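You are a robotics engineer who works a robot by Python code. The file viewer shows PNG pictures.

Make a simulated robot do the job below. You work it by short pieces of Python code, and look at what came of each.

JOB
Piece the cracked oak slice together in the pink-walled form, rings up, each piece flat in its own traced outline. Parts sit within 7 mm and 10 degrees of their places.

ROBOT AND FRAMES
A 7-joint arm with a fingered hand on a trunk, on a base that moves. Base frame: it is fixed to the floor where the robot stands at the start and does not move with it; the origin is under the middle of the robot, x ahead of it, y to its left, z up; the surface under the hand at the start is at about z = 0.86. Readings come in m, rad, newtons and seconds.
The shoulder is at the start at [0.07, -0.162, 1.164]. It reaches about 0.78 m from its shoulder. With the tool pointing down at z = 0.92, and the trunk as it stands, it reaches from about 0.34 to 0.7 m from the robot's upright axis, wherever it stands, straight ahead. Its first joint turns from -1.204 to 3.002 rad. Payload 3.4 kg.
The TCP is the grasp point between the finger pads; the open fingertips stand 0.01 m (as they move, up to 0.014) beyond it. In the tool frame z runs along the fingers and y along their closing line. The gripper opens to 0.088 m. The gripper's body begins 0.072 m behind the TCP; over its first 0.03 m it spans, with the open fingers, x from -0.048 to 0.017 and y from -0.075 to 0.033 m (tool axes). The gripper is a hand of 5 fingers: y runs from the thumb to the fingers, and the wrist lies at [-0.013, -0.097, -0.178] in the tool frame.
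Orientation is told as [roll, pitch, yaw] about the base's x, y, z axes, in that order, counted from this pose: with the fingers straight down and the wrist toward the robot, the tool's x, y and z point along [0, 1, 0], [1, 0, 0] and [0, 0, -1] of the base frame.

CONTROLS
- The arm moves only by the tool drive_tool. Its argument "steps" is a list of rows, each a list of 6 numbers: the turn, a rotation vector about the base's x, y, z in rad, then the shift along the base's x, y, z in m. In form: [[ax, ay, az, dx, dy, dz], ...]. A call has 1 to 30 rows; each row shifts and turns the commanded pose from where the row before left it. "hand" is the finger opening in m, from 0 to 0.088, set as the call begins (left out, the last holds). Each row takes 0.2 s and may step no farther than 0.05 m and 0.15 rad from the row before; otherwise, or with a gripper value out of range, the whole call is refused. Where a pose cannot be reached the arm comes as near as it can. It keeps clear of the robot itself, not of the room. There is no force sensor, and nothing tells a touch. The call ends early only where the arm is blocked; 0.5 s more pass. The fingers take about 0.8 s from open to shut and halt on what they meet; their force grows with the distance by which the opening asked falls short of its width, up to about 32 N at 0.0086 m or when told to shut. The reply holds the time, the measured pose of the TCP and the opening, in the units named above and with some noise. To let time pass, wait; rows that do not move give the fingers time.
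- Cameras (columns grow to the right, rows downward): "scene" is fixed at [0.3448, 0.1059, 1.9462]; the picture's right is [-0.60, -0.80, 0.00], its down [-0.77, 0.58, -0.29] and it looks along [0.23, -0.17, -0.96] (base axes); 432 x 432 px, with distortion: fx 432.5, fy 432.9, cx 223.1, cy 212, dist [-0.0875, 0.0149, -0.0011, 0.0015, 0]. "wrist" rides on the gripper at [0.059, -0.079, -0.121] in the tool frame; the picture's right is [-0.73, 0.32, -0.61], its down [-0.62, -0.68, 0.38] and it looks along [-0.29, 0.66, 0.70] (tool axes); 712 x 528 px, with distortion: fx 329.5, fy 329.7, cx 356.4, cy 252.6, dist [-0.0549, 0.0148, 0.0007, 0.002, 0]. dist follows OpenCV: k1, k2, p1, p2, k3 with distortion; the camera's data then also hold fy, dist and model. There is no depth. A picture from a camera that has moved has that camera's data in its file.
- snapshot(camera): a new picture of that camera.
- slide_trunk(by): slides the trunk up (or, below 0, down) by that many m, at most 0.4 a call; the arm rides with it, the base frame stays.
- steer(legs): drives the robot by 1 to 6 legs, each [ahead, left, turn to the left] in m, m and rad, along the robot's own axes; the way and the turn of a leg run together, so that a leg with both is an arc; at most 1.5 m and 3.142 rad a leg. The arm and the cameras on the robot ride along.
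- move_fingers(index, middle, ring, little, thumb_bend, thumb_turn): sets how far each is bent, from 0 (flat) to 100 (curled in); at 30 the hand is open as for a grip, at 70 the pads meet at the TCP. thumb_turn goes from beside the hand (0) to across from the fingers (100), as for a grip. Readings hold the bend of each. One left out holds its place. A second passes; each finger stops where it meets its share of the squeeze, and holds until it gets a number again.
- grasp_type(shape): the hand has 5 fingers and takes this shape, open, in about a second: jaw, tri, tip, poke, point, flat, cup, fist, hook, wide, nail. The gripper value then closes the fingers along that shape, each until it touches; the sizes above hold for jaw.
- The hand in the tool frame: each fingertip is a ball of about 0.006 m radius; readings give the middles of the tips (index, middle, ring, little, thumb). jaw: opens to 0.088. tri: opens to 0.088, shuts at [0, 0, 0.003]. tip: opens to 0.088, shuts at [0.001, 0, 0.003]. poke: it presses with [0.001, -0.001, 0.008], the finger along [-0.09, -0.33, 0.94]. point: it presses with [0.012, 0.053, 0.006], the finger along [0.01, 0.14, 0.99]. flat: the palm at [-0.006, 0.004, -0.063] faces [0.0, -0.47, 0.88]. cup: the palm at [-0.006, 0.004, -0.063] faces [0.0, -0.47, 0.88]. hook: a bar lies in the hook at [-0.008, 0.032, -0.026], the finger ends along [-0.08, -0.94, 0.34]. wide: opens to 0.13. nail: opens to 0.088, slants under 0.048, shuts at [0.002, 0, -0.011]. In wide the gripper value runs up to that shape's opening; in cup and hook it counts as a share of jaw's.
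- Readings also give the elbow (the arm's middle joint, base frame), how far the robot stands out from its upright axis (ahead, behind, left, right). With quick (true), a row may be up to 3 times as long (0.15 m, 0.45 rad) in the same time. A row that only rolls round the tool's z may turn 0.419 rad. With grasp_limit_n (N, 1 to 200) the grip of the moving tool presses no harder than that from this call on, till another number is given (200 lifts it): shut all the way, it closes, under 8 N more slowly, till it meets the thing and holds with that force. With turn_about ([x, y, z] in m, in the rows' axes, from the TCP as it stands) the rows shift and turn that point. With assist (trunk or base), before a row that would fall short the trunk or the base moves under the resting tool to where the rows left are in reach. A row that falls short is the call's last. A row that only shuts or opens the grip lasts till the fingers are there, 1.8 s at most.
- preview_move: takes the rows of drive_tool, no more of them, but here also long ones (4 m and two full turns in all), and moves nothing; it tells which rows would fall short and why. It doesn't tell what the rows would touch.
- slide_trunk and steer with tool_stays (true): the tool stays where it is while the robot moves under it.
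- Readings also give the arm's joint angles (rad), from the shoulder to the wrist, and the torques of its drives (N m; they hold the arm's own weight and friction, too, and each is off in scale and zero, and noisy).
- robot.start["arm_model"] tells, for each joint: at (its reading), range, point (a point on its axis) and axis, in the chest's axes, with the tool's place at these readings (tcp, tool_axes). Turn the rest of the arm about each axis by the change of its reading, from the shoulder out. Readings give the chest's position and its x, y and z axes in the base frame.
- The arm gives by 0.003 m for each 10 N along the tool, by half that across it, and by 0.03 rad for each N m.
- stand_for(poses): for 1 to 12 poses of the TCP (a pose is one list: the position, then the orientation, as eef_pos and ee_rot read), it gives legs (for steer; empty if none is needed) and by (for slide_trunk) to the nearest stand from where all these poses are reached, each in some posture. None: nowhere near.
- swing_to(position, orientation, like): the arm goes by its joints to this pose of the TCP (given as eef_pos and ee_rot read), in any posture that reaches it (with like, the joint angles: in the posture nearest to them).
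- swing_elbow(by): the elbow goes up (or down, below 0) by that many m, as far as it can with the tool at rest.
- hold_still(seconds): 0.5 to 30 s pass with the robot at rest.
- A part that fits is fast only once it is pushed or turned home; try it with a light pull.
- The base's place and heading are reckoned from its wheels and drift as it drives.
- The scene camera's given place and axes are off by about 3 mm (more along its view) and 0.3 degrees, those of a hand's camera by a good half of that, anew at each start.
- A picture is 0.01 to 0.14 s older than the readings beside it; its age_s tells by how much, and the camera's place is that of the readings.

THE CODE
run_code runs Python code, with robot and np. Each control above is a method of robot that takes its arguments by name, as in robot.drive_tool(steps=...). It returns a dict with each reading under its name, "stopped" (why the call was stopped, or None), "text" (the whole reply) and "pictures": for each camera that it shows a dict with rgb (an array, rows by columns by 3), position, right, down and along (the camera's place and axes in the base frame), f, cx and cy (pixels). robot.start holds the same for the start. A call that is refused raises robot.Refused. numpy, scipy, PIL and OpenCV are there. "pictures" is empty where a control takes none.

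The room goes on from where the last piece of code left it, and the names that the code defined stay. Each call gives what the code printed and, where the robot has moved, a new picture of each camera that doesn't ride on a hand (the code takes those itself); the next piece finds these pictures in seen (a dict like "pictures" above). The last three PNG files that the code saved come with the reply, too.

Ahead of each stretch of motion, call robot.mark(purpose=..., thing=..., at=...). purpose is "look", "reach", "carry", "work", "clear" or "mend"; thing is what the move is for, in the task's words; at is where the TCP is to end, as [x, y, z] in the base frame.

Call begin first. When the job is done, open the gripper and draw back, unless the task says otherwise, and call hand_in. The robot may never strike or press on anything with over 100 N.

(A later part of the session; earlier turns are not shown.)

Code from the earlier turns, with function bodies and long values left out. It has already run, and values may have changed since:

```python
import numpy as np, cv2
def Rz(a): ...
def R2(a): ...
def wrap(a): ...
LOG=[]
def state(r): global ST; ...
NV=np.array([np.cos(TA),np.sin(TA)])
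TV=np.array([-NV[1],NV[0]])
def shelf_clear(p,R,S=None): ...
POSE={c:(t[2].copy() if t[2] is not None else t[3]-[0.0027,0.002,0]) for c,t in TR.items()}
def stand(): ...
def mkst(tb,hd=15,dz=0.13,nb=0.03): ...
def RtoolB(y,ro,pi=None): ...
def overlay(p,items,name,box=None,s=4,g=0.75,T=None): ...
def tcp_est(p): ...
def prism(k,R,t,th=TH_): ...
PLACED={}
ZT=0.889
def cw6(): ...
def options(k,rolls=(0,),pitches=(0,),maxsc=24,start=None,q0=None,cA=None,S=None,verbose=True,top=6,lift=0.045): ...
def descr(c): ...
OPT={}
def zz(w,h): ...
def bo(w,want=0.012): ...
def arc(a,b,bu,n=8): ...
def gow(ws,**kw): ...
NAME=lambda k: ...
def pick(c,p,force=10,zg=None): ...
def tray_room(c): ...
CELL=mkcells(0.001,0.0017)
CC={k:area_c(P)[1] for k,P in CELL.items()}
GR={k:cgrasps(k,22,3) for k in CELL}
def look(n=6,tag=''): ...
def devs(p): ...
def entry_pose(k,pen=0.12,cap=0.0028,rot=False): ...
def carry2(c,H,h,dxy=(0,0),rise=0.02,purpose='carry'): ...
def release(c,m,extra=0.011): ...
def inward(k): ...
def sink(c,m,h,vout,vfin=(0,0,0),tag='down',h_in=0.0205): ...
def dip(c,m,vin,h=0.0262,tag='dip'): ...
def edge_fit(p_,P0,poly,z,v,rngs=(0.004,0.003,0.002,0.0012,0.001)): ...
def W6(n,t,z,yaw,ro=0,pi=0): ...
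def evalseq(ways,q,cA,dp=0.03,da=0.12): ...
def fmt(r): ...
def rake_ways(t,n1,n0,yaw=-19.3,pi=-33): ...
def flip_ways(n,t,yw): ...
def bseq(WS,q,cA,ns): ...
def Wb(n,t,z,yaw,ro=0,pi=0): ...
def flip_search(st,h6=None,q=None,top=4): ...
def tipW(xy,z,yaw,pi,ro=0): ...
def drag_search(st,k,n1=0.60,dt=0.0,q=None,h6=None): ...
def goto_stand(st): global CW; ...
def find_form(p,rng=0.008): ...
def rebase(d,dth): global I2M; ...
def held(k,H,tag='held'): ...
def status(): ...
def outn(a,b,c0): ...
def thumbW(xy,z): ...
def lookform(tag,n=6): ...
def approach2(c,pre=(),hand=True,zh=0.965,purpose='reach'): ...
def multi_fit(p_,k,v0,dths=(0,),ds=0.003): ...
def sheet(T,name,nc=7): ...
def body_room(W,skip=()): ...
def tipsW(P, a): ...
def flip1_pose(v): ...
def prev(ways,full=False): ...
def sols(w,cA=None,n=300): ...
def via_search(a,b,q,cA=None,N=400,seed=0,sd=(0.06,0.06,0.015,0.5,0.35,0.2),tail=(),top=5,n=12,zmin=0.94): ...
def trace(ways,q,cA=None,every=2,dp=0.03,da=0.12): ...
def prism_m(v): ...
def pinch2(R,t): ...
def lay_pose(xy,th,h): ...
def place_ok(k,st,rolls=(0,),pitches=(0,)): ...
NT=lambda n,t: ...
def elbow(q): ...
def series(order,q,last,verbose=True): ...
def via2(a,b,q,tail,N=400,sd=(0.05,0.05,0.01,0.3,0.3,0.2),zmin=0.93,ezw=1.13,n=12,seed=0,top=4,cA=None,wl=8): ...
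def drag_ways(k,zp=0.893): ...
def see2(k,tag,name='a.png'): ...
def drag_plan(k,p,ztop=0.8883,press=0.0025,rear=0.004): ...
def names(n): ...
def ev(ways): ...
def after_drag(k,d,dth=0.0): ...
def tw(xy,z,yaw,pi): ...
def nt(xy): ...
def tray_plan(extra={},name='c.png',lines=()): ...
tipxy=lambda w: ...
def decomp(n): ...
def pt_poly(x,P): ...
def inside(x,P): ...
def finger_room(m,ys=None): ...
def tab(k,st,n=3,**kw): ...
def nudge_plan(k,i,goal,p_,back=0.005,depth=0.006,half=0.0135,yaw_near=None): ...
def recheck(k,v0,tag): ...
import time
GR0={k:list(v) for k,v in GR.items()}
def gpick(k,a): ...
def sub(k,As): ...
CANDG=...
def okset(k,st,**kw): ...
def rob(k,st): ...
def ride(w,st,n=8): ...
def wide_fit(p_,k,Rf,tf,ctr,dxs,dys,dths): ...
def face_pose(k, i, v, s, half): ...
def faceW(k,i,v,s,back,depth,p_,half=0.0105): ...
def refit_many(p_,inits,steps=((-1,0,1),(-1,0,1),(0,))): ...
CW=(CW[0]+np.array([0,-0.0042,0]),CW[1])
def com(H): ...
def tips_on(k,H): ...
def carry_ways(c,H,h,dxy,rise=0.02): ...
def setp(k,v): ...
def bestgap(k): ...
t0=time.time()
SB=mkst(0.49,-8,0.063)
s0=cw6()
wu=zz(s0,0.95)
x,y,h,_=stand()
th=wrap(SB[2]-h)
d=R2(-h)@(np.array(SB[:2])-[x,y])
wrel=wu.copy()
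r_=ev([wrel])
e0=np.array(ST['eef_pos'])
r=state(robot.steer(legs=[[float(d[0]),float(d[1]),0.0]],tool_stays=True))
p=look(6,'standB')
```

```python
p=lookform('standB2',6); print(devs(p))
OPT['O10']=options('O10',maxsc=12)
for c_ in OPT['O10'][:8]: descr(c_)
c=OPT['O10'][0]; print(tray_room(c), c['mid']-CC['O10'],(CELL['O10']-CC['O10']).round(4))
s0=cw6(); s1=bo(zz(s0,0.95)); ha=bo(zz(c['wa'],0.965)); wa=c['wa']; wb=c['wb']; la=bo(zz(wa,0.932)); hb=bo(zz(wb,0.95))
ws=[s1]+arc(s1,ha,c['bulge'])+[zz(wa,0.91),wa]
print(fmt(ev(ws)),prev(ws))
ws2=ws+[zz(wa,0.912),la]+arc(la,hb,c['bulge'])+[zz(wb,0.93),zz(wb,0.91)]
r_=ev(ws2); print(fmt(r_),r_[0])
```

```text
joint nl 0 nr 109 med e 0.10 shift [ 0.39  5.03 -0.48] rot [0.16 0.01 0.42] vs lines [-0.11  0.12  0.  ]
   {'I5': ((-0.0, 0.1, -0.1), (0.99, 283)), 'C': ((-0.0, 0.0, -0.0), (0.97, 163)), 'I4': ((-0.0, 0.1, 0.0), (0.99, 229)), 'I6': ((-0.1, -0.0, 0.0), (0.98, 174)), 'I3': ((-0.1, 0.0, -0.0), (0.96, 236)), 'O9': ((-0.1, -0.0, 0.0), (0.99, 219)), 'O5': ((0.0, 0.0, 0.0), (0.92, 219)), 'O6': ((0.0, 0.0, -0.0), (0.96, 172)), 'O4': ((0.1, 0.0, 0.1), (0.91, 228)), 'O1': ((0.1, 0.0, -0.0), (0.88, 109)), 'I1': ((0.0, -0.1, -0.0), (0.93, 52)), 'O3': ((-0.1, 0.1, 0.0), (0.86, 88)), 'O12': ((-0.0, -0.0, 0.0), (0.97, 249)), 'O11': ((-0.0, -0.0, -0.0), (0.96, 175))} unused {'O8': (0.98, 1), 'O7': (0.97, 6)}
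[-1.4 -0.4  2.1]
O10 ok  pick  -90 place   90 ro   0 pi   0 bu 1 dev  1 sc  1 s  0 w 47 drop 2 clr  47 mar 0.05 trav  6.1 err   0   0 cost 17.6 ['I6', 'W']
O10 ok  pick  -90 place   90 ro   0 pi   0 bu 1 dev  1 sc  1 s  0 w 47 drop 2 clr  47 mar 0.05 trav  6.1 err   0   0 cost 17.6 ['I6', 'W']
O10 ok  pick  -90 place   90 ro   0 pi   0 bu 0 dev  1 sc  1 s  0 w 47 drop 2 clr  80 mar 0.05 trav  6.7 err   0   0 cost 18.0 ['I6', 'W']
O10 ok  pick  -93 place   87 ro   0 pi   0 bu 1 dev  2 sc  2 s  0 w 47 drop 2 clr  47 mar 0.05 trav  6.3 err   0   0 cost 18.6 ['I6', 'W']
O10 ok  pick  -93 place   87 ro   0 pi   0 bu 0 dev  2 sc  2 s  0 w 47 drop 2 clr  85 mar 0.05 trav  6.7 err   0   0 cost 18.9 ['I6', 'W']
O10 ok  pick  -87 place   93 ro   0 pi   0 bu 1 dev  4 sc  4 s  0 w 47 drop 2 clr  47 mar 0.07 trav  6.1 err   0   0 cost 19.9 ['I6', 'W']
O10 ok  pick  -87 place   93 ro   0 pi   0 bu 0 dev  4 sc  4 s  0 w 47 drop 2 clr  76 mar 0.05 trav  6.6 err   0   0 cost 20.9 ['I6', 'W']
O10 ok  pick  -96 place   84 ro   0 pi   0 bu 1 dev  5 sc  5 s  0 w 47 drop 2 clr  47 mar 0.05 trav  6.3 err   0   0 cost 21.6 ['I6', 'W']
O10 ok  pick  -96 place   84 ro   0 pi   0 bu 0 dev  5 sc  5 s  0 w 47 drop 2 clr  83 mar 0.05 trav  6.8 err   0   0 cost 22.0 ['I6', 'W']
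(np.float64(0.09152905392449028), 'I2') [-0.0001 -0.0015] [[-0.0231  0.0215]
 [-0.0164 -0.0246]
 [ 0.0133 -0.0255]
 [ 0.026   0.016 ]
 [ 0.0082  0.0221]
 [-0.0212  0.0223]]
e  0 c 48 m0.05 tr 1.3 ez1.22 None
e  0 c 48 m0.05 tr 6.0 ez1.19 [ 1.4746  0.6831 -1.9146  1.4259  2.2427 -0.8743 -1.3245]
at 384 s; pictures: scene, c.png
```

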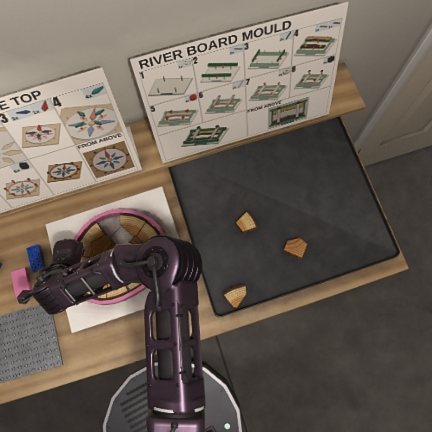

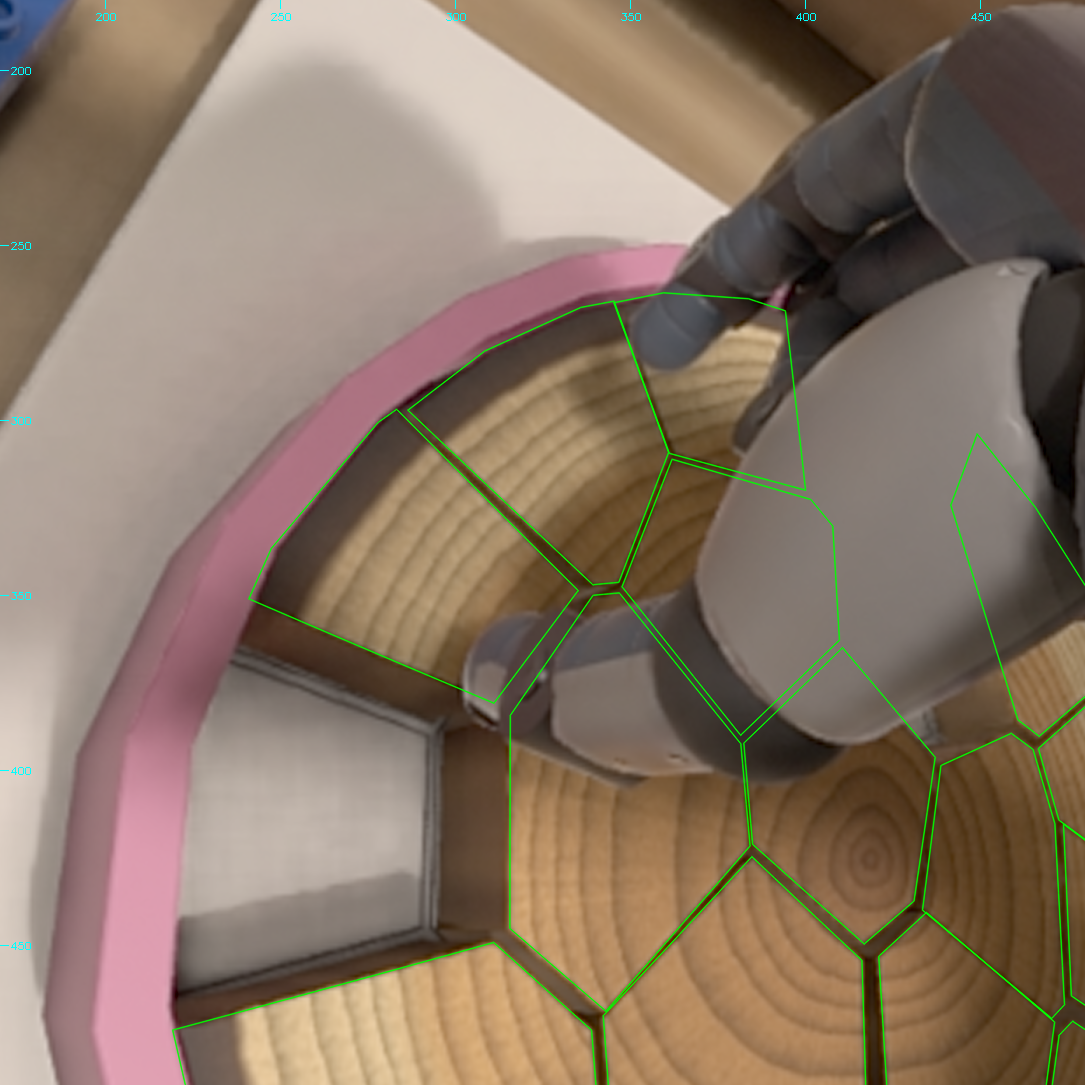

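```python
p,u,fr=approach2(c)
print(tray_room(c),devs(p),ST['finger_gap'])
```

```text
rows 14 stopped None t 387.2 pos [ 0.5403 -0.1158  0.9669] dev mm [-1.8 -0.5  1.9] rot dev [-0.003 -0.002 -0.001] gap 0.065 q [ 1.86  1.38 -2.18  1.69  0.93 -1.39  1.9 ]
 prism [-0.05 -0.08] deg 0.23 grow -0.05 fit 0.86 0.14
seen O10 [ 0.5409 -0.1174  3.1492] moved mm [-1.1 -0.6] deg 0.2 fit 0.94 0.16 free z 0.8882 bark 1.6
(np.float64(0.09046731897052157), 'I2') [-1.7  0.2  2.5] 0.065
at 387 s; pictures: scene, a.png
```

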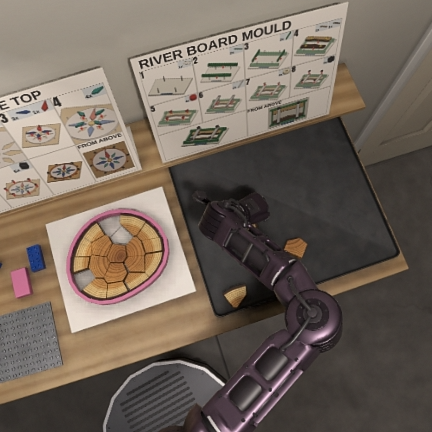

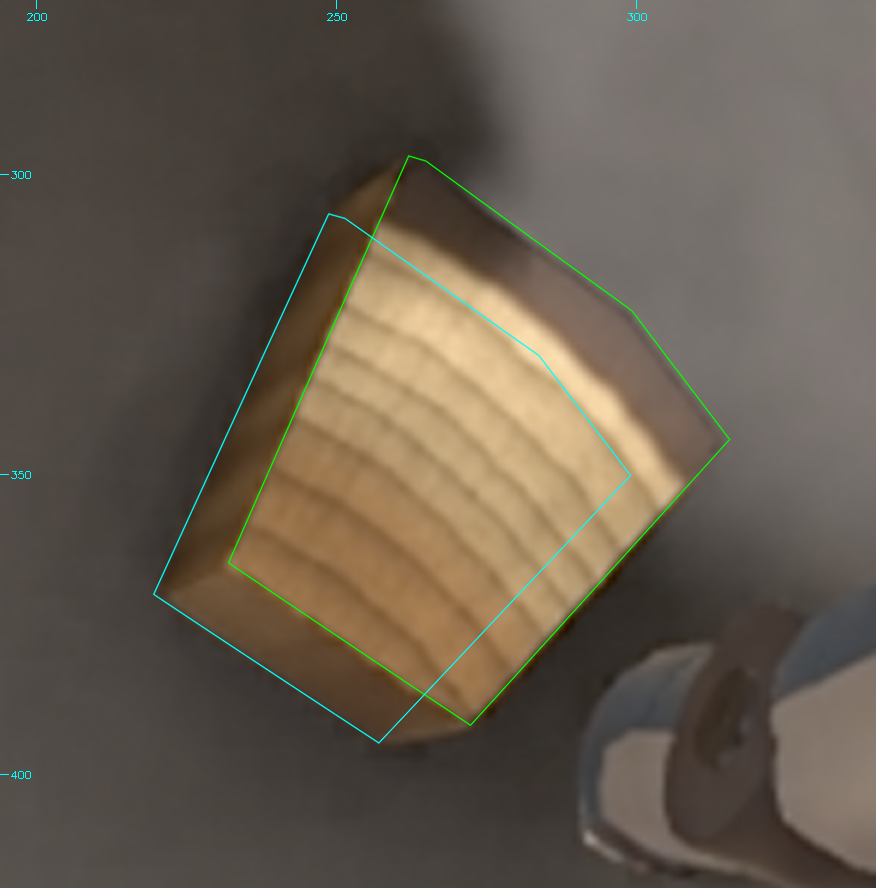

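```python
H=pick(c,p,force=4,d=0.0083)
print(com(H),c['w']); tips_on('O10',H)
v=entry_pose('O10',rot=True)
ws=carry_ways(c,H,0.033,v[:2]); r_=ev(ws); print(fmt(r_),prev(ws))
```

```text
rows 5 stopped None t 388.7 pos [ 0.5407 -0.1165  0.8843] dev mm [-1.5 -0.7  2.1] rot dev [-0.003 -0.002 -0.005] gap 0.065 q [ 1.57  1.27 -2.17  1.55  0.87 -1.18  2.07]
grip t 390.5 None gap 0.0415 index [-0.0004  0.0234  0.0025] thumb [-0.0003 -0.0303  0.0022] bend [53.0, 97.0, 98.0, 99.0, 50.0, 100.0] pos [0.5409, -0.116, 0.8845]
 held {'ncc': 0.97, 'nt': 214, 'ne': 24, 'et': 0.028, 'ee': 0.059, 'sd': array([7.83, 6.41, 5.62, 0.25, 0.42, 0.62])} moved mm [-0.3  4.2  0. ] deg -0.2 tilt [-0.47 -0.41] depth mm [7.1 7.2]
[-0.8 -1.1  7.1] 0.047219830515390845
index [-0.4 24.5 -7.1] edge 4 at 8.6 of 29.4, dist 2.3
thumb [ -0.6 -29.2  -7.2] edge 1 at 16.0 of 29.7, dist 4.2
 entry O10 [ 0.24 -0.34 -0.76] {'I6': 1.9, 'O9': 1.7, 'O11': 1.8, 'W': 1.8}
e  0 c 61 m0.12 tr 4.5 ez1.20 None
at 390 s; pictures: scene, b.png
```

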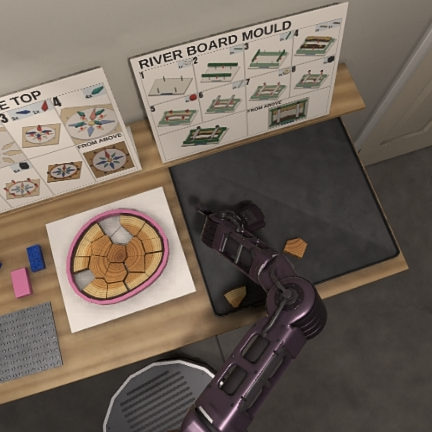

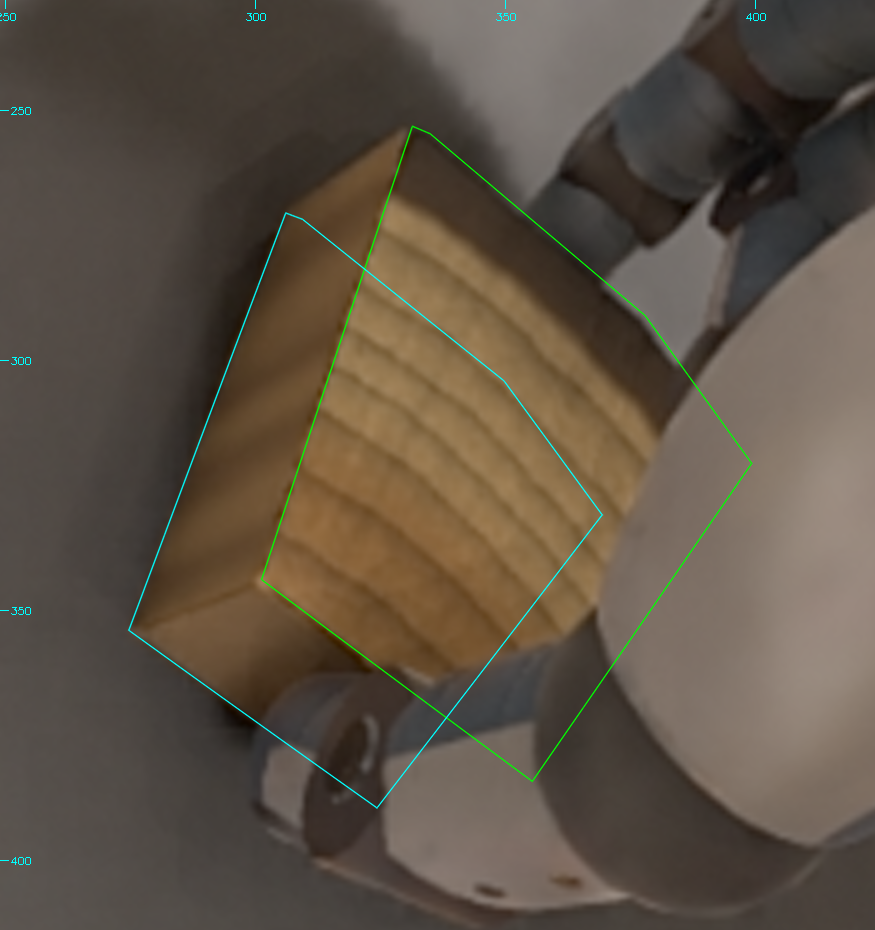

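```python
m=carry2(c,H,0.033,v[:2]+inward('O10')*0.0006)
print(com(m[5]))
```

```text
rows 29 stopped None t 396.8 pos [0.6653 0.2969 0.9319] dev mm [-0.1  0.7  3.4] rot dev [ 0.004  0.003 -0.004] gap 0.0424 q [ 1.46  0.7  -1.81  1.48  2.16 -0.92 -1.23]
 joint nl 0 nr 89 med e 0.07 shift [1.15 5.73 0.28] rot [ 0.13 -0.09  0.51] vs lines [ 0.07 -0.11 -0.06]
   {'I5': ((0.2, -0.1, 0.1), (0.99, 277)), 'I6': ((-0.0, -0.1, 0.1), (0.98, 297)), 'O9': ((0.1, -0.0, -0.0), (0.99, 345)), 'O8': ((0.1, -0.0, -0.0), (0.99, 222)), 'I1': ((-0.6, 1.2, 0.1), (0.81, 87)), 'O12': ((0.1, -0.2, 0.0), (0.96, 247)), 'O11': ((0.0, 0.1, 0.0), (0.75, 33))} unused {'C': (0.96, 17), 'O7': (0.98, 15)}
 piece {'ncc': 0.98, 'nt': 200, 'ne': 25, 'et': 0.024, 'ee': 0.063} slip [ 0.3  -0.34  0.07] [-0.43  0.47 -0.1 ]
 piece vs cell mm [ 1.25 -0.58 33.5 ] deg [ 0.61  0.49 -0.18]
 gap 0.0424 depth [7.2 6.7] dev [0.2 1.2 2.7]
 gaps now {'I6': 2.1, 'O9': 2.2, 'O11': 0.8, 'W': 1.7}
[-0.4 -1.4  7.2]
at 397 s; pictures: scene, c.png
```

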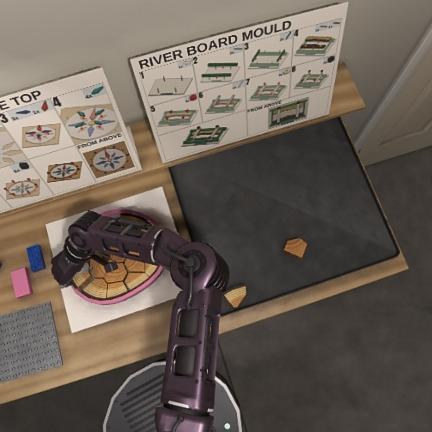

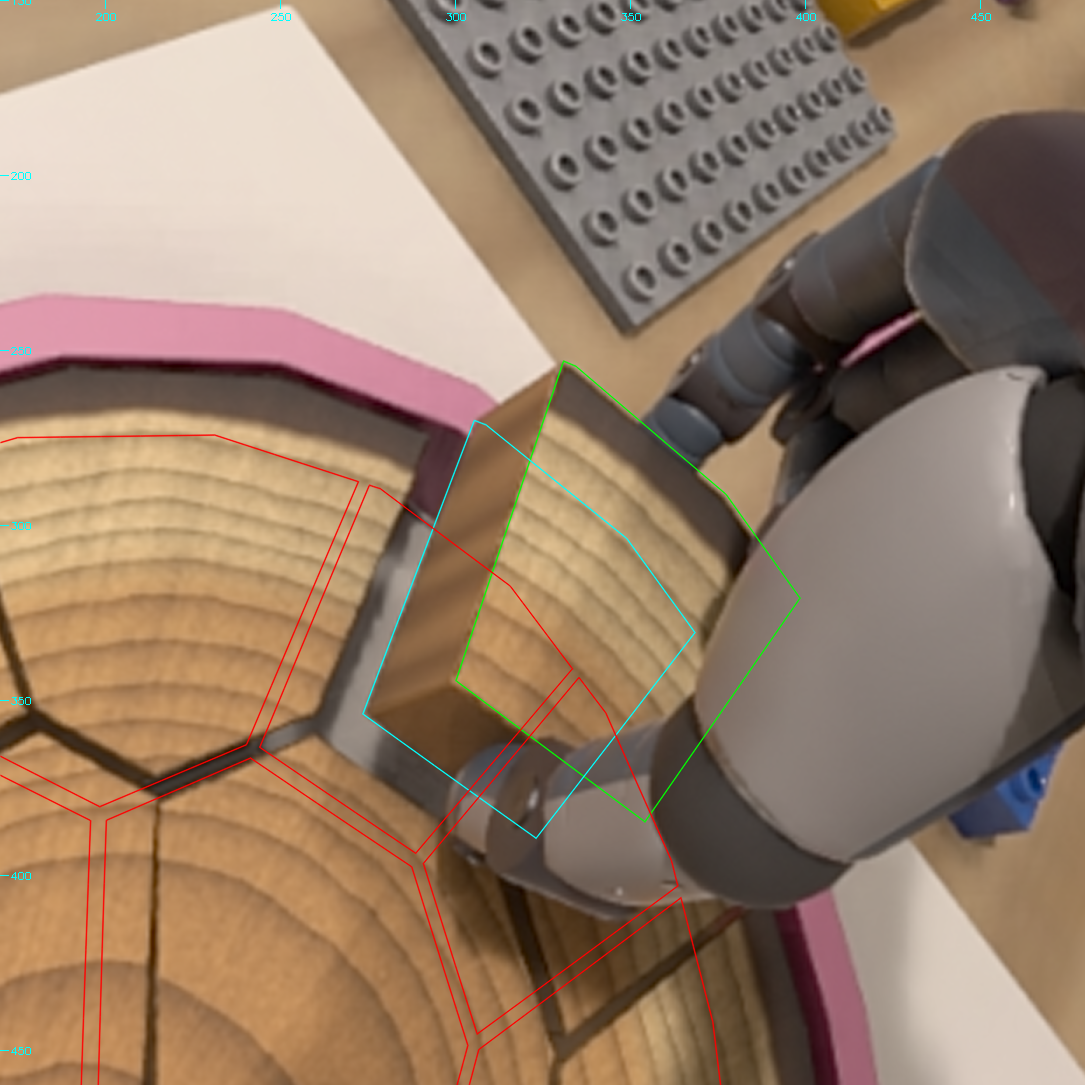

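```python
v=entry_pose('O10')
m=dip(c,m,v[:2]+inward('O10')*0.0005,h=0.0257)
finger_room(m,[0.034])
```

```text
entry O10 [ 0.33 -0.02  0.01] {'I6': 2.5, 'O9': 1.5, 'O11': 1.5, 'W': 1.6}
 move mm [-0.9  0.  -7.8] deg [ 0.2 -0.5  0.6]
rows 3 stopped None t 398.3 pos [0.6644 0.2971 0.9237] dev mm [-0.1  0.9  3.1] gap 0.0427 q [ 1.45  0.7  -1.81  1.48  2.15 -0.9  -1.23]
 joint nl 0 nr 89 med e 0.07 shift [ 0.63  5.21 -0.34] rot [ 0.13 -0.1   0.5 ] vs lines [ 0.02 -0.05 -0.15]
   {'I5': ((0.1, -0.1, 0.1), (0.99, 274)), 'I6': ((0.0, -0.0, 0.1), (0.97, 293)), 'O9': ((0.1, -0.0, -0.0), (0.99, 345)), 'O8': ((0.1, -0.0, -0.0), (0.99, 221)), 'I1': ((-0.5, 1.2, 0.1), (0.77, 78)), 'O12': ((0.1, -0.1, 0.0), (0.96, 249))} unused {'C': (0.96, 11), 'O7': (0.98, 15), 'O11': (0.66, 40)}
 piece {'ncc': 0.97, 'nt': 197, 'ne': 25, 'et': 0.026, 'ee': 0.042} slip [-0.02  0.07  0.07] [-0.2  -0.08 -0.13]
 piece vs cell mm [ 0.62 -0.43 25.74] deg [ 0.57  0.03 -0.07]
 gaps now {'I6': 2.3, 'O9': 1.7, 'O11': 1.2, 'W': 1.7}
 dev [-0.   0.7  2.2] depth [7.2 7.6] [53.0, 98.0, 99.0, 100.0, 48.0, 100.0]
index 0 [665.5 315.3 921.1] O9 18.7 wall -7.0 | index 0.02 [665.3 321.1 941.1] O9 16.2 wall -16.4 | 
thumb 0 [664.7 261.6 920.1] I6 -8.1 wall 46.6 | thumb 0.02 [664.4 255.4 940.1] I6 -17.8 wall 48.9 | 
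index34 0 [665.2 325.9 920.1] O9 21.5 wall -17.6 | index34 0.02 [665.  331.7 940.2] O9 21.0 wall -27.0 | 
thumb34 0 [664.6 257.9 920.1] I6 -11.8 wall 50.2 | thumb34 0.02 [664.3 251.7 940. ] I6 -21.5 wall 52.5 |
at 398 s; pictures: scene, c.png
```

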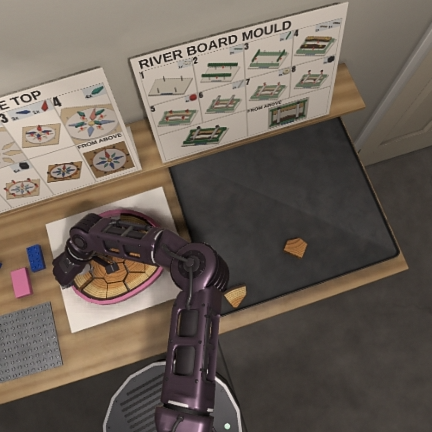

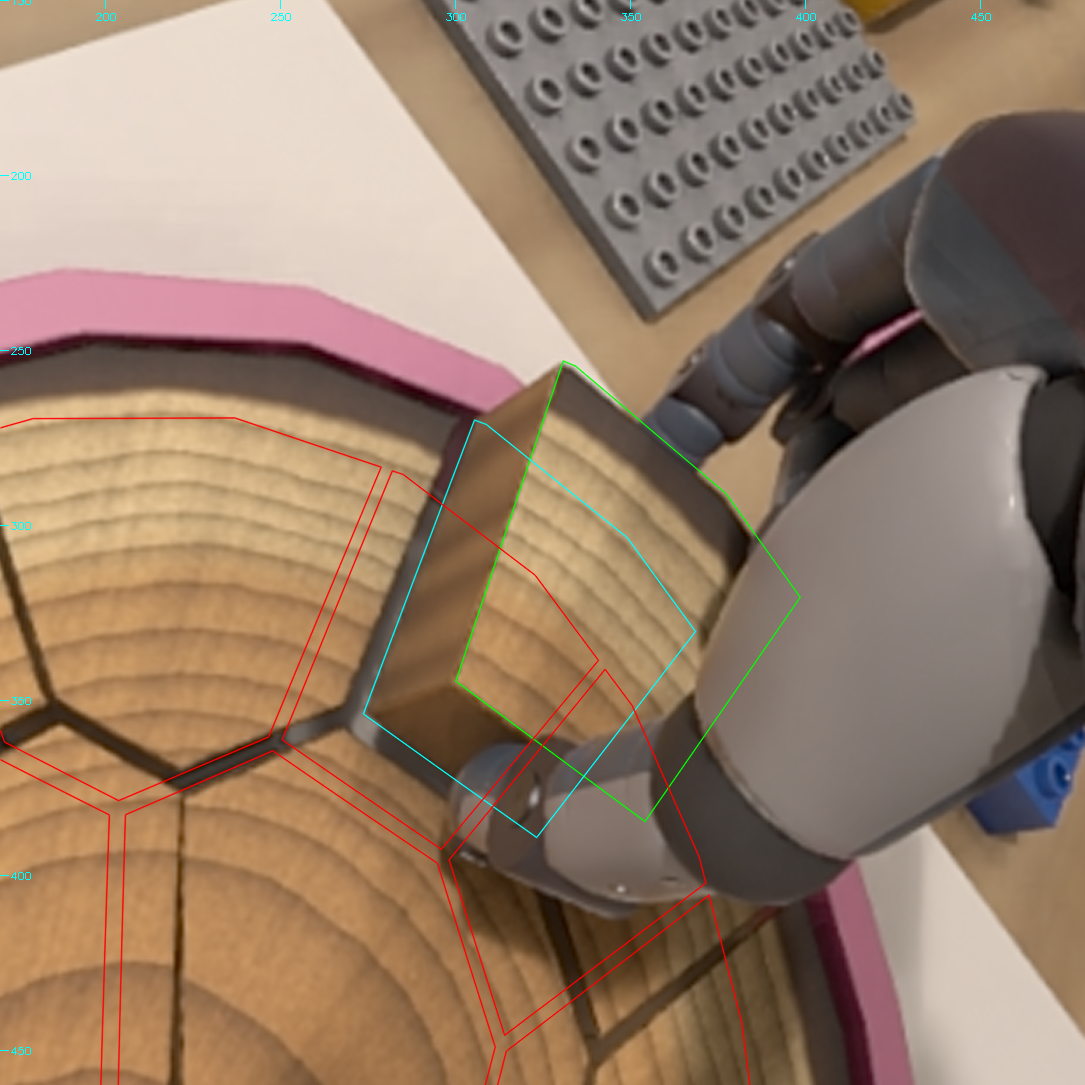

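```python
m=sink(c,m,0.0174,np.array([0.0003,0.0001,0]),np.array([0.0003,0.0,0]))
```

```text
move mm [-0.3  0.5  0. ] [-0.3  0.4 -8.4] deg [ 0.1 -0.   0.6]
rows 4 stopped None t 399.5 pos [0.6637 0.2962 0.9157] dev mm [-0.5 -0.4  3.4] gap 0.0427 q [ 1.44  0.7  -1.82  1.48  2.13 -0.9  -1.23]
 joint nl 0 nr 89 med e 0.06 shift [2.02 5.38 0.92] rot [0.12 0.03 0.36] vs lines [ 0.02 -0.35  0.24]
   {'I5': ((0.0, -0.0, 0.1), (0.99, 268)), 'I6': ((-0.0, 0.0, 0.0), (0.97, 282)), 'O9': ((0.0, 0.0, 0.0), (0.99, 324)), 'O8': ((0.0, -0.0, 0.0), (0.99, 221)), 'I1': ((0.1, -0.0, 0.0), (0.8, 55)), 'O12': ((0.0, -0.0, 0.0), (0.97, 243))} unused {'C': (0.96, 7), 'O7': (0.98, 15), 'O11': (0.66, 43)}
 piece {'ncc': 0.97, 'nt': 201, 'ne': 25, 'et': 0.026, 'ee': 0.048} slip [ 0.04 -0.05 -0.08] [ 0.04 -0.05  0.02]
 piece vs cell mm [-0.7  -0.17 17.5 ] deg [-0.35 -0.06  0.41]
 gaps now {'I6': 2.2, 'O9': 0.2, 'O11': 2.3, 'W': 1.8}
 dev [0.7 0.7 3.4] depth [7.3 7.7] [53.0, 98.0, 99.0, 100.0, 48.0, 100.0]
at 399 s; pictures: scene, c.png
```

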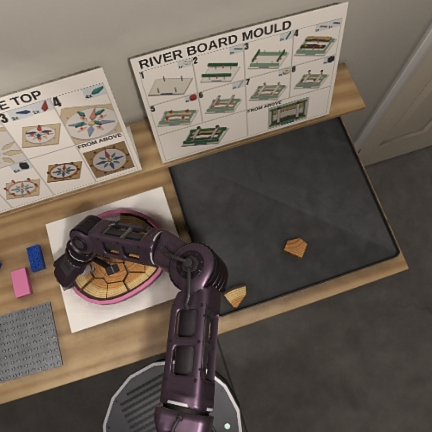

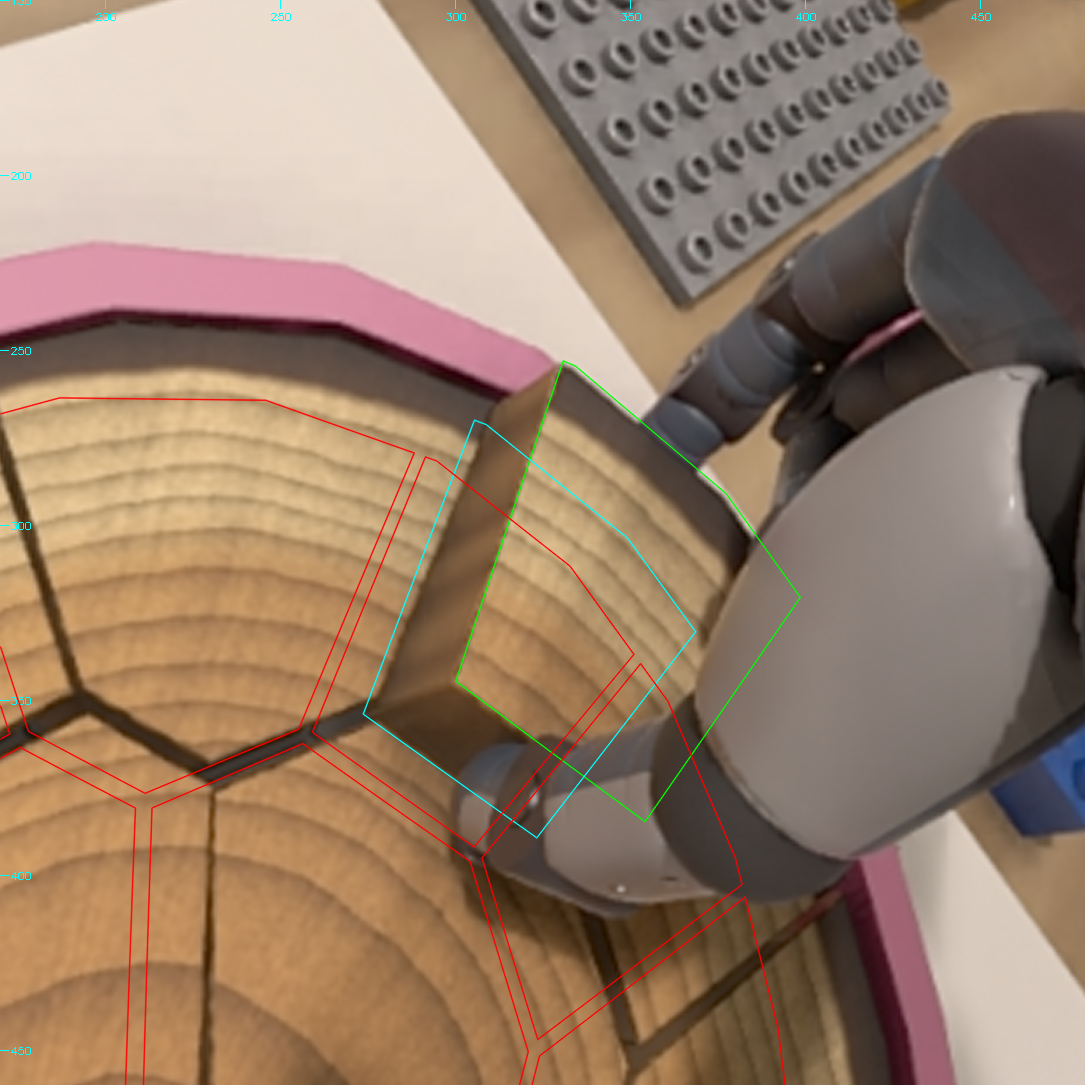

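```python
p=release(c,m,extra=0.012)
```

```text
grip t 400.8 None gap 0.0608 index [0.0003 0.0362 0.0033] thumb [ 0.0001 -0.0362  0.0035] bend [42.0, 93.0, 95.0, 97.0, 41.0, 100.0] pos [0.6639, 0.2961, 0.9161]
 joint nl 0 nr 108 med e 0.06 shift [1.97 5.32 0.99] rot [0.07 0.01 0.41] vs lines [-0.01 -0.02 -0.  ]
   {'I5': ((0.0, -0.0, 0.0), (0.99, 270)), 'I6': ((0.0, 0.0, 0.0), (0.96, 258)), 'O9': ((-0.1, 0.1, 0.5), (0.99, 345)), 'O8': ((0.1, 0.1, -0.0), (0.99, 221)), 'I1': ((0.1, -0.1, -0.0), (0.81, 57)), 'O12': ((0.1, -0.1, -0.0), (0.97, 244))} unused {'C': (0.96, 7), 'O7': (0.98, 15), 'O11': (0.61, 29)}
 flat fit {'ncc': 0.98, 'nt': 241, 'ne': 36, 'et': 0.03, 'ee': 0.085}
 piece vs cell mm [1.93 1.03 0.05] deg [ 0.02  0.   -1.24]
 free fit {'ncc': 0.98, 'nt': 241, 'ne': 36, 'et': 0.023, 'ee': 0.08}
 piece vs cell mm [1.77 0.8  0.44] deg [-0.08  0.24 -1.11]
 lies at [1.93 1.03] deg -1.24 {'I6': 3.3, 'O9': 3.5, 'O11': 0.7, 'W': 0.1}
at 401 s; pictures: scene, d.png
```

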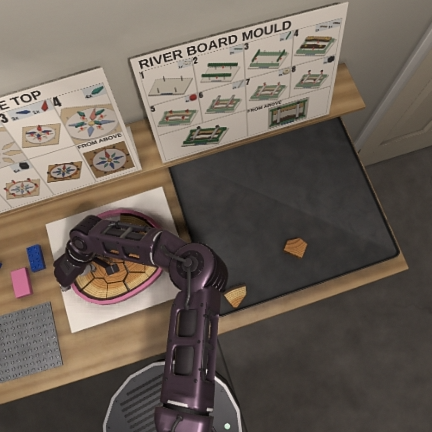

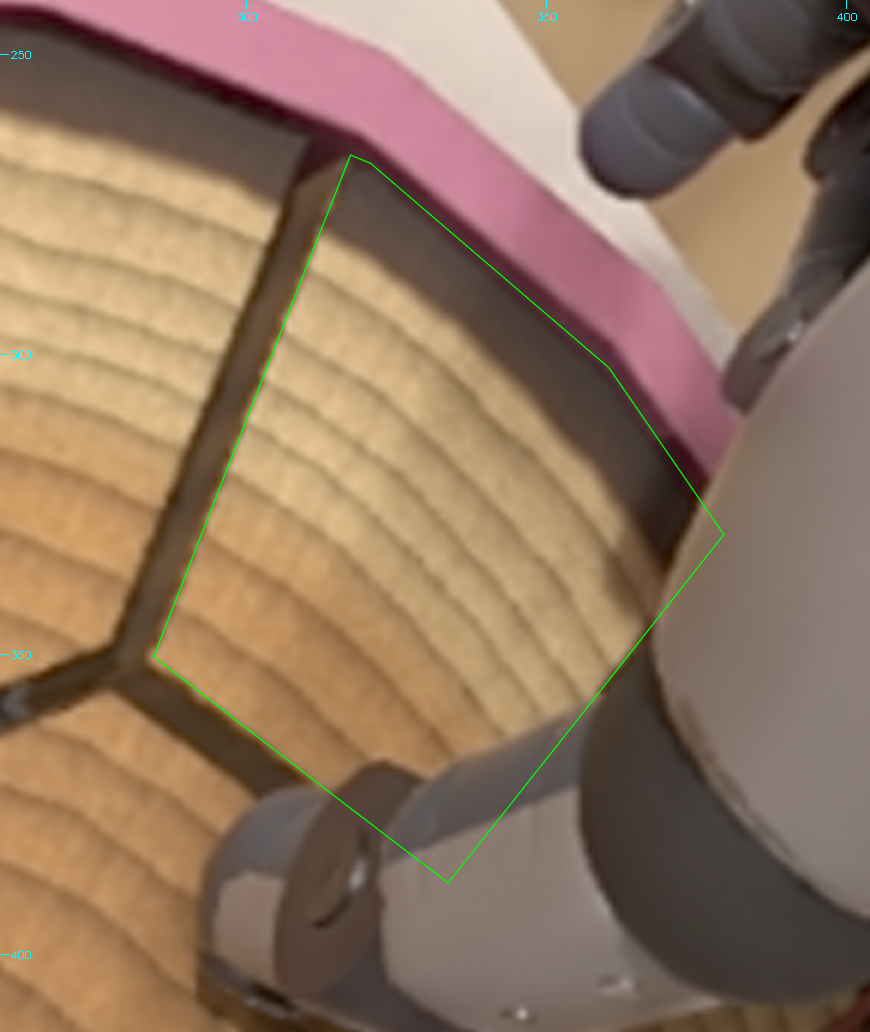

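```python
for q in LOG:
    if q['tag'] in('hoverO1','openO1','hoverO3','dipO1'):
        xt,Rt=tcp_est(q); print(q['tag'],shelf_clear(xt[None],Rt[None]).round(4))
GR['O2']=sub('O2',[-3]); o=options('O2',rolls=(0,),pitches=(0,-4),verbose=False); GR['O2']=GR0['O2']
for c_ in o: descr(c_)
c=[x for x in o if x['ok'] and x['pitch']==-4][0]
print(tray_room(c),POSE['O2'][:2]@NV,POSE['O2'][:2]@TV, c['wa'], c['wa'][:2]@NV)
for z in (0.895,0.912,0.93,0.95):
    w=zz(c['wb'],z); print(z,shelf_clear(w[None,:3],RtoolB(*w[None,3:].T)))
s0=cw6(); s1=bo(zz(s0,0.945)); ha=bo(zz(c['wa'],0.965)); wa=c['wa']; wb=c['wb']; la=bo(zz(wa,0.932)); hb=bo(zz(wb,0.95))
ws=[zz(s0,s0[2]+0.022),s1]+arc(s1,ha,c['bulge'])+[zz(wa,0.91),wa]
print(fmt(ev(ws)),prev(ws))
ws2=ws+[zz(wa,0.912),la]+arc(la,hb,c['bulge'])+[zz(wb,0.93),zz(wb,0.91)]
r_=ev(ws2); print(fmt(r_),r_[0])
```

```text
hoverO1 [0.0182]
openO1 [0.0207]
hoverO3 [0.0136]
O2  ok  pick    2 place   -3 ro   0 pi   0 bu 1 dev 14 sc 14 s  0 w 40 drop 2 clr  10 mar 0.28 trav  5.3 err   0   0 cost 25.6 ['I2', 'W']
O2  ok  pick    2 place   -3 ro   0 pi   0 bu 0 dev 14 sc 14 s  0 w 40 drop 2 clr  10 mar 0.24 trav  5.7 err   0   0 cost 25.9 ['I2', 'W']
O2  ok  pick    2 place   -3 ro   0 pi  -4 bu 1 dev 14 sc 14 s  0 w 40 drop 2 clr  14 mar 0.26 trav  5.5 err   0   0 cost 28.9 ['I2', 'W']
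O2  ok  pick    2 place   -3 ro   0 pi  -4 bu 0 dev 14 sc 14 s  0 w 40 drop 2 clr  14 mar 0.19 trav  6.0 err   0   0 cost 29.5 ['I2', 'W']
(np.float64(0.15414833471471814), 'I2') 0.38389772015115836 0.151934863932786 [ 0.4125  0.015   0.882   0.039   0.     -0.0698] 0.38432992870693095
0.895 [0.0261]
0.912 [0.0171]
0.93 [0.0128]
0.95 [0.011]
e  0 c 97 m0.26 tr 2.8 ez1.20 None
e  0 c 13 m0.26 tr 5.4 ez1.20 [ 1.5397  0.8379 -2.048   1.5866  0.7595 -0.6265  1.2213]
at 401 s; pictures: scene
```

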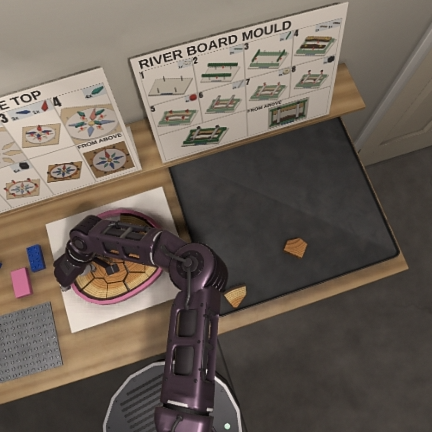

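```python
p,u,fr=approach2(c)
print(tray_room(c),devs(p),ST['finger_gap'])
v=POSE['O2']; a=c['wb'][3]+v[2]; d_=np.array([np.cos(a),np.sin(a)]); mid=(c['mid']-CC['O2'])@R2(v[2]).T+v[:2]
th=np.linspace(0,2*np.pi,24)
its=[(np.c_[mid+sg*d_*(c['w']/2+0.008+0.006)+0.0064*np.c_[np.cos(th),np.sin(th)],np.full(24,0.876)],(255,0,0)) for sg in (1,-1)]
its+=[(np.array([np.r_[NT(n_,t_),0.876] for t_ in (0.08,0.22)]),(255,255,0)) for n_ in (0.33,0.34,0.35)]
overlay(p,prism('O2',Rz(v[2]),np.r_[v[:2],ZT])+its,'c.png',box=(120,230,400,510),s=3.5,g=0.6)
print((mid-d_*(c['w']/2+0.014))@NV)
```

```text
rows 15 stopped None t 404.9 pos [0.4124 0.0151 0.9688] dev mm [-0.1  0.1  3.8] rot dev [ 0.002 -0.005 -0.006] gap 0.0608 q [ 1.55  2.15 -1.92  2.24  1.39 -0.56 -0.08]
 prism [ 0.3  -0.24] deg -0.22 grow 0.01 fit 0.77 0.21
seen O2 [0.4134 0.0176 0.0888] moved mm [0.9 1.1] deg -0.1 fit 0.87 0.15 free z 0.8900 bark 0.8
(np.float64(0.15523843220582037), 'I2') [-0.3 -0.1  3.5] 0.0608
0.352846856025478
at 405 s; pictures: scene, a.png, c.png
```

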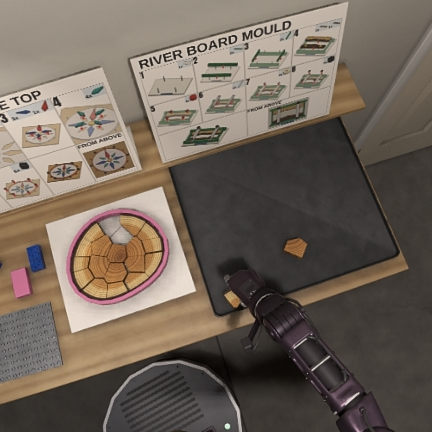

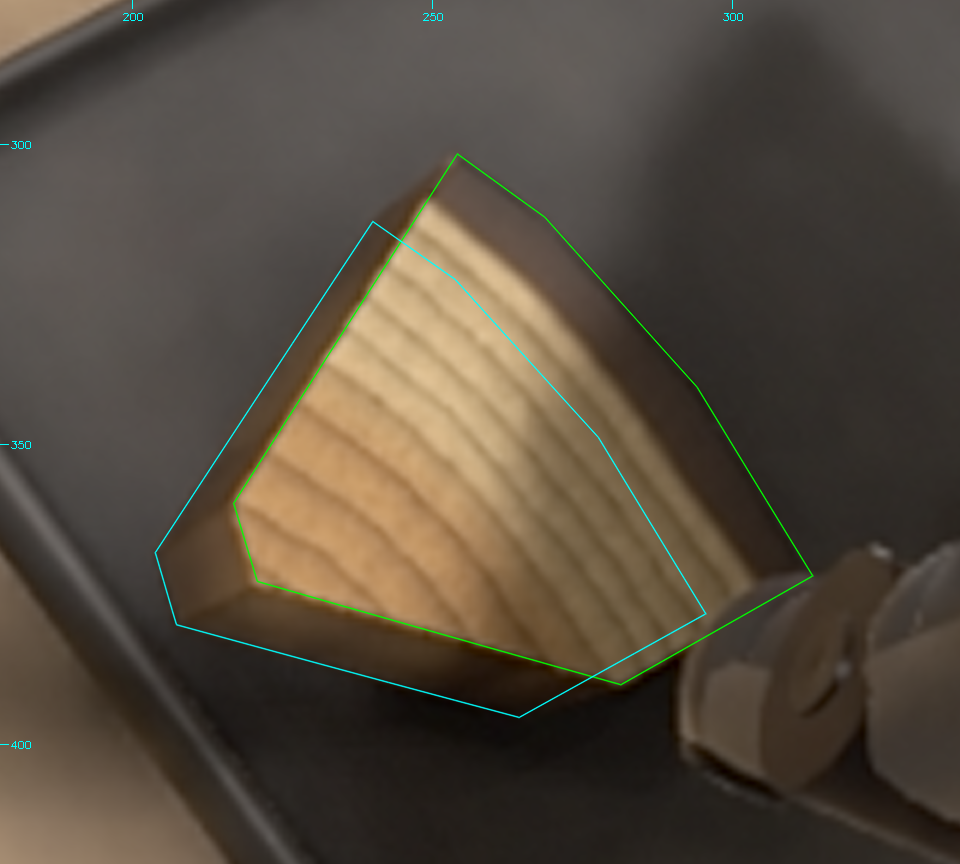

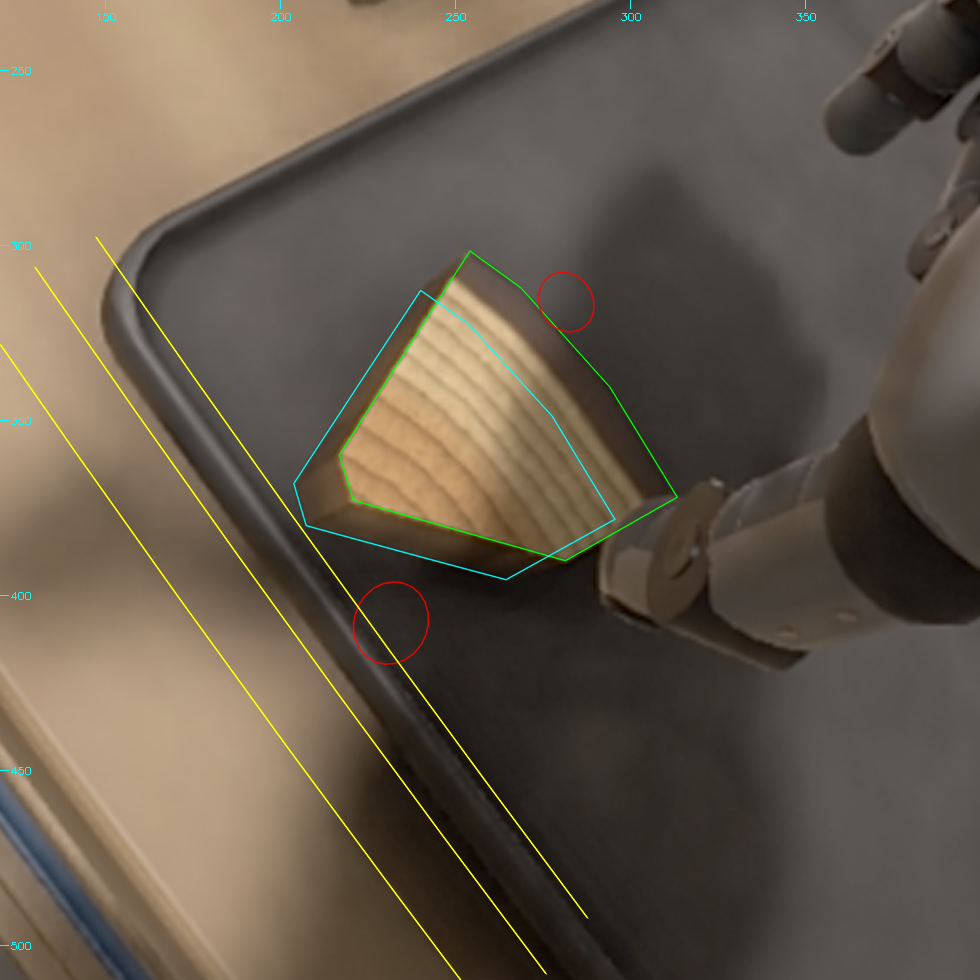

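```python
c2=dict(c); ac=np.radians(c['a']); c2['w']=c['w']-0.005; c2['mid']=c['mid']+0.0013*np.array([np.cos(ac),np.sin(ac)])
H=pick(c2,p,force=4,d=0.0082)
print(com(H),c['w']); tips_on('O2',H)
v=entry_pose('O2')
ws=carry_ways(c,H,0.033,v[:2]); r_=ev(ws); print(fmt(r_),prev(ws))
```

```text
rows 5 stopped None t 406.4 pos [0.4147 0.0167 0.8829] dev mm [0.  1.1 3.3] rot dev [ 0.002 -0.004 -0.001] gap 0.0515 q [ 1.7   2.04 -2.34  2.1   1.1  -0.33  0.07]
grip t 407.8 None gap 0.0371 index [0.     0.0236 0.0026] thumb [ 0.0001 -0.0259  0.0014] bend [53.0, 96.0, 97.0, 98.0, 53.0, 100.0] pos [0.4145, 0.0164, 0.8825]
 held {'ncc': 0.95, 'nt': 219, 'ne': 30, 'et': 0.019, 'ee': 0.048, 'sd': array([5.5 , 6.46, 5.79, 0.48, 0.21, 0.55])} moved mm [-0.2 -1.5 -1.1] deg -0.9 tilt [-0.24 -0.08] depth mm [ 7.8 10. ]
[ 1.3 -0.3  5. ] 0.04067391569734008
index [23.6 -2.2 -7.8] edge 5 at 13.9 of 25.7, dist 3.4
thumb [-25.8  -0.2 -10. ] edge 2 at 18.2 of 38.9, dist 5.3
 entry O2 [-0.31  0.13  0.  ] {'I1': 2.1, 'O1': 3.1, 'O3': 2.1, 'W': 2.0}
e  0 c 12 m0.31 tr 2.5 ez1.20 None
at 408 s; pictures: scene, b.png
```

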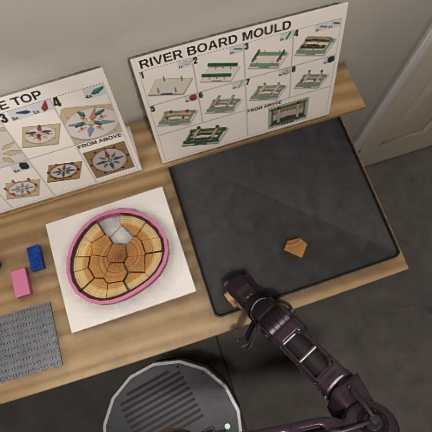

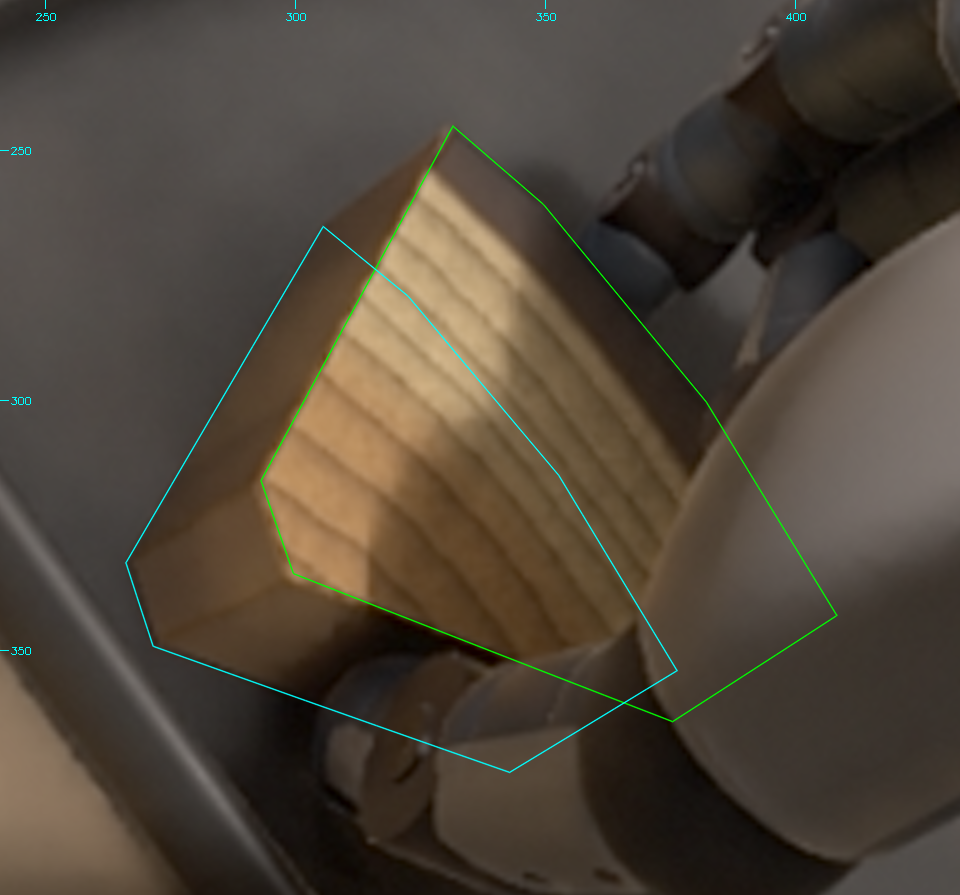

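```python
m=carry2(c,H,0.0325,v[:2]+inward('O2')*0.0009,rise=0.014)
print(com(m[5])); xt,Rt=tcp_est(m[0]); print(shelf_clear(xt[None],Rt[None]))
```

```text
rows 14 stopped None t 411.1 pos [0.7444 0.1657 0.9274] dev mm [0.  0.6 1.4] rot dev [-0.001 -0.003 -0.001] gap 0.0372 q [ 1.55  0.85 -1.99  1.63  0.8  -0.68  1.16]
 joint nl 10 nr 87 med e 0.05 shift [0.83 5.95 0.34] rot [ 0.04 -0.23  0.48] vs lines [-0.06  0.09 -0.06]
   {'C': ((0.1, -0.1, -0.1), (0.99, 199)), 'I6': ((-0.1, 0.1, 0.0), (0.99, 166)), 'O1': ((0.2, -0.8, -0.6), (0.98, 237)), 'I1': ((-0.0, 0.2, 0.0), (0.98, 272)), 'O3': ((0.1, 0.2, 0.1), (0.94, 301)), 'O12': ((-0.0, 0.1, -0.1), (0.99, 249)), 'O11': ((0.0, 0.0, 0.1), (0.94, 87))} unused {'I5': (0.98, 7), 'I3': (0.94, 17), 'O4': (0.99, 7)}
  !! moved O1 [ 0.2 -0.8 -0.6]
 piece {'ncc': 0.99, 'nt': 221, 'ne': 28, 'et': 0.016, 'ee': 0.071} slip [-0.03  0.09  0.58] [-0.91  0.03 -0.76]
 piece vs cell mm [ 0.57  0.06 31.79] deg [-0.06 -0.89  0.61]
 gap 0.0372 depth [ 8.4 11. ] dev [0.6 0.7 2. ]
 gaps now {'I1': 3.1, 'O1': 2.7, 'O3': 2.7, 'W': 0.6}
[ 1.2 -0.   5.6]
[0.0143]
at 411 s; pictures: scene, c.png
```

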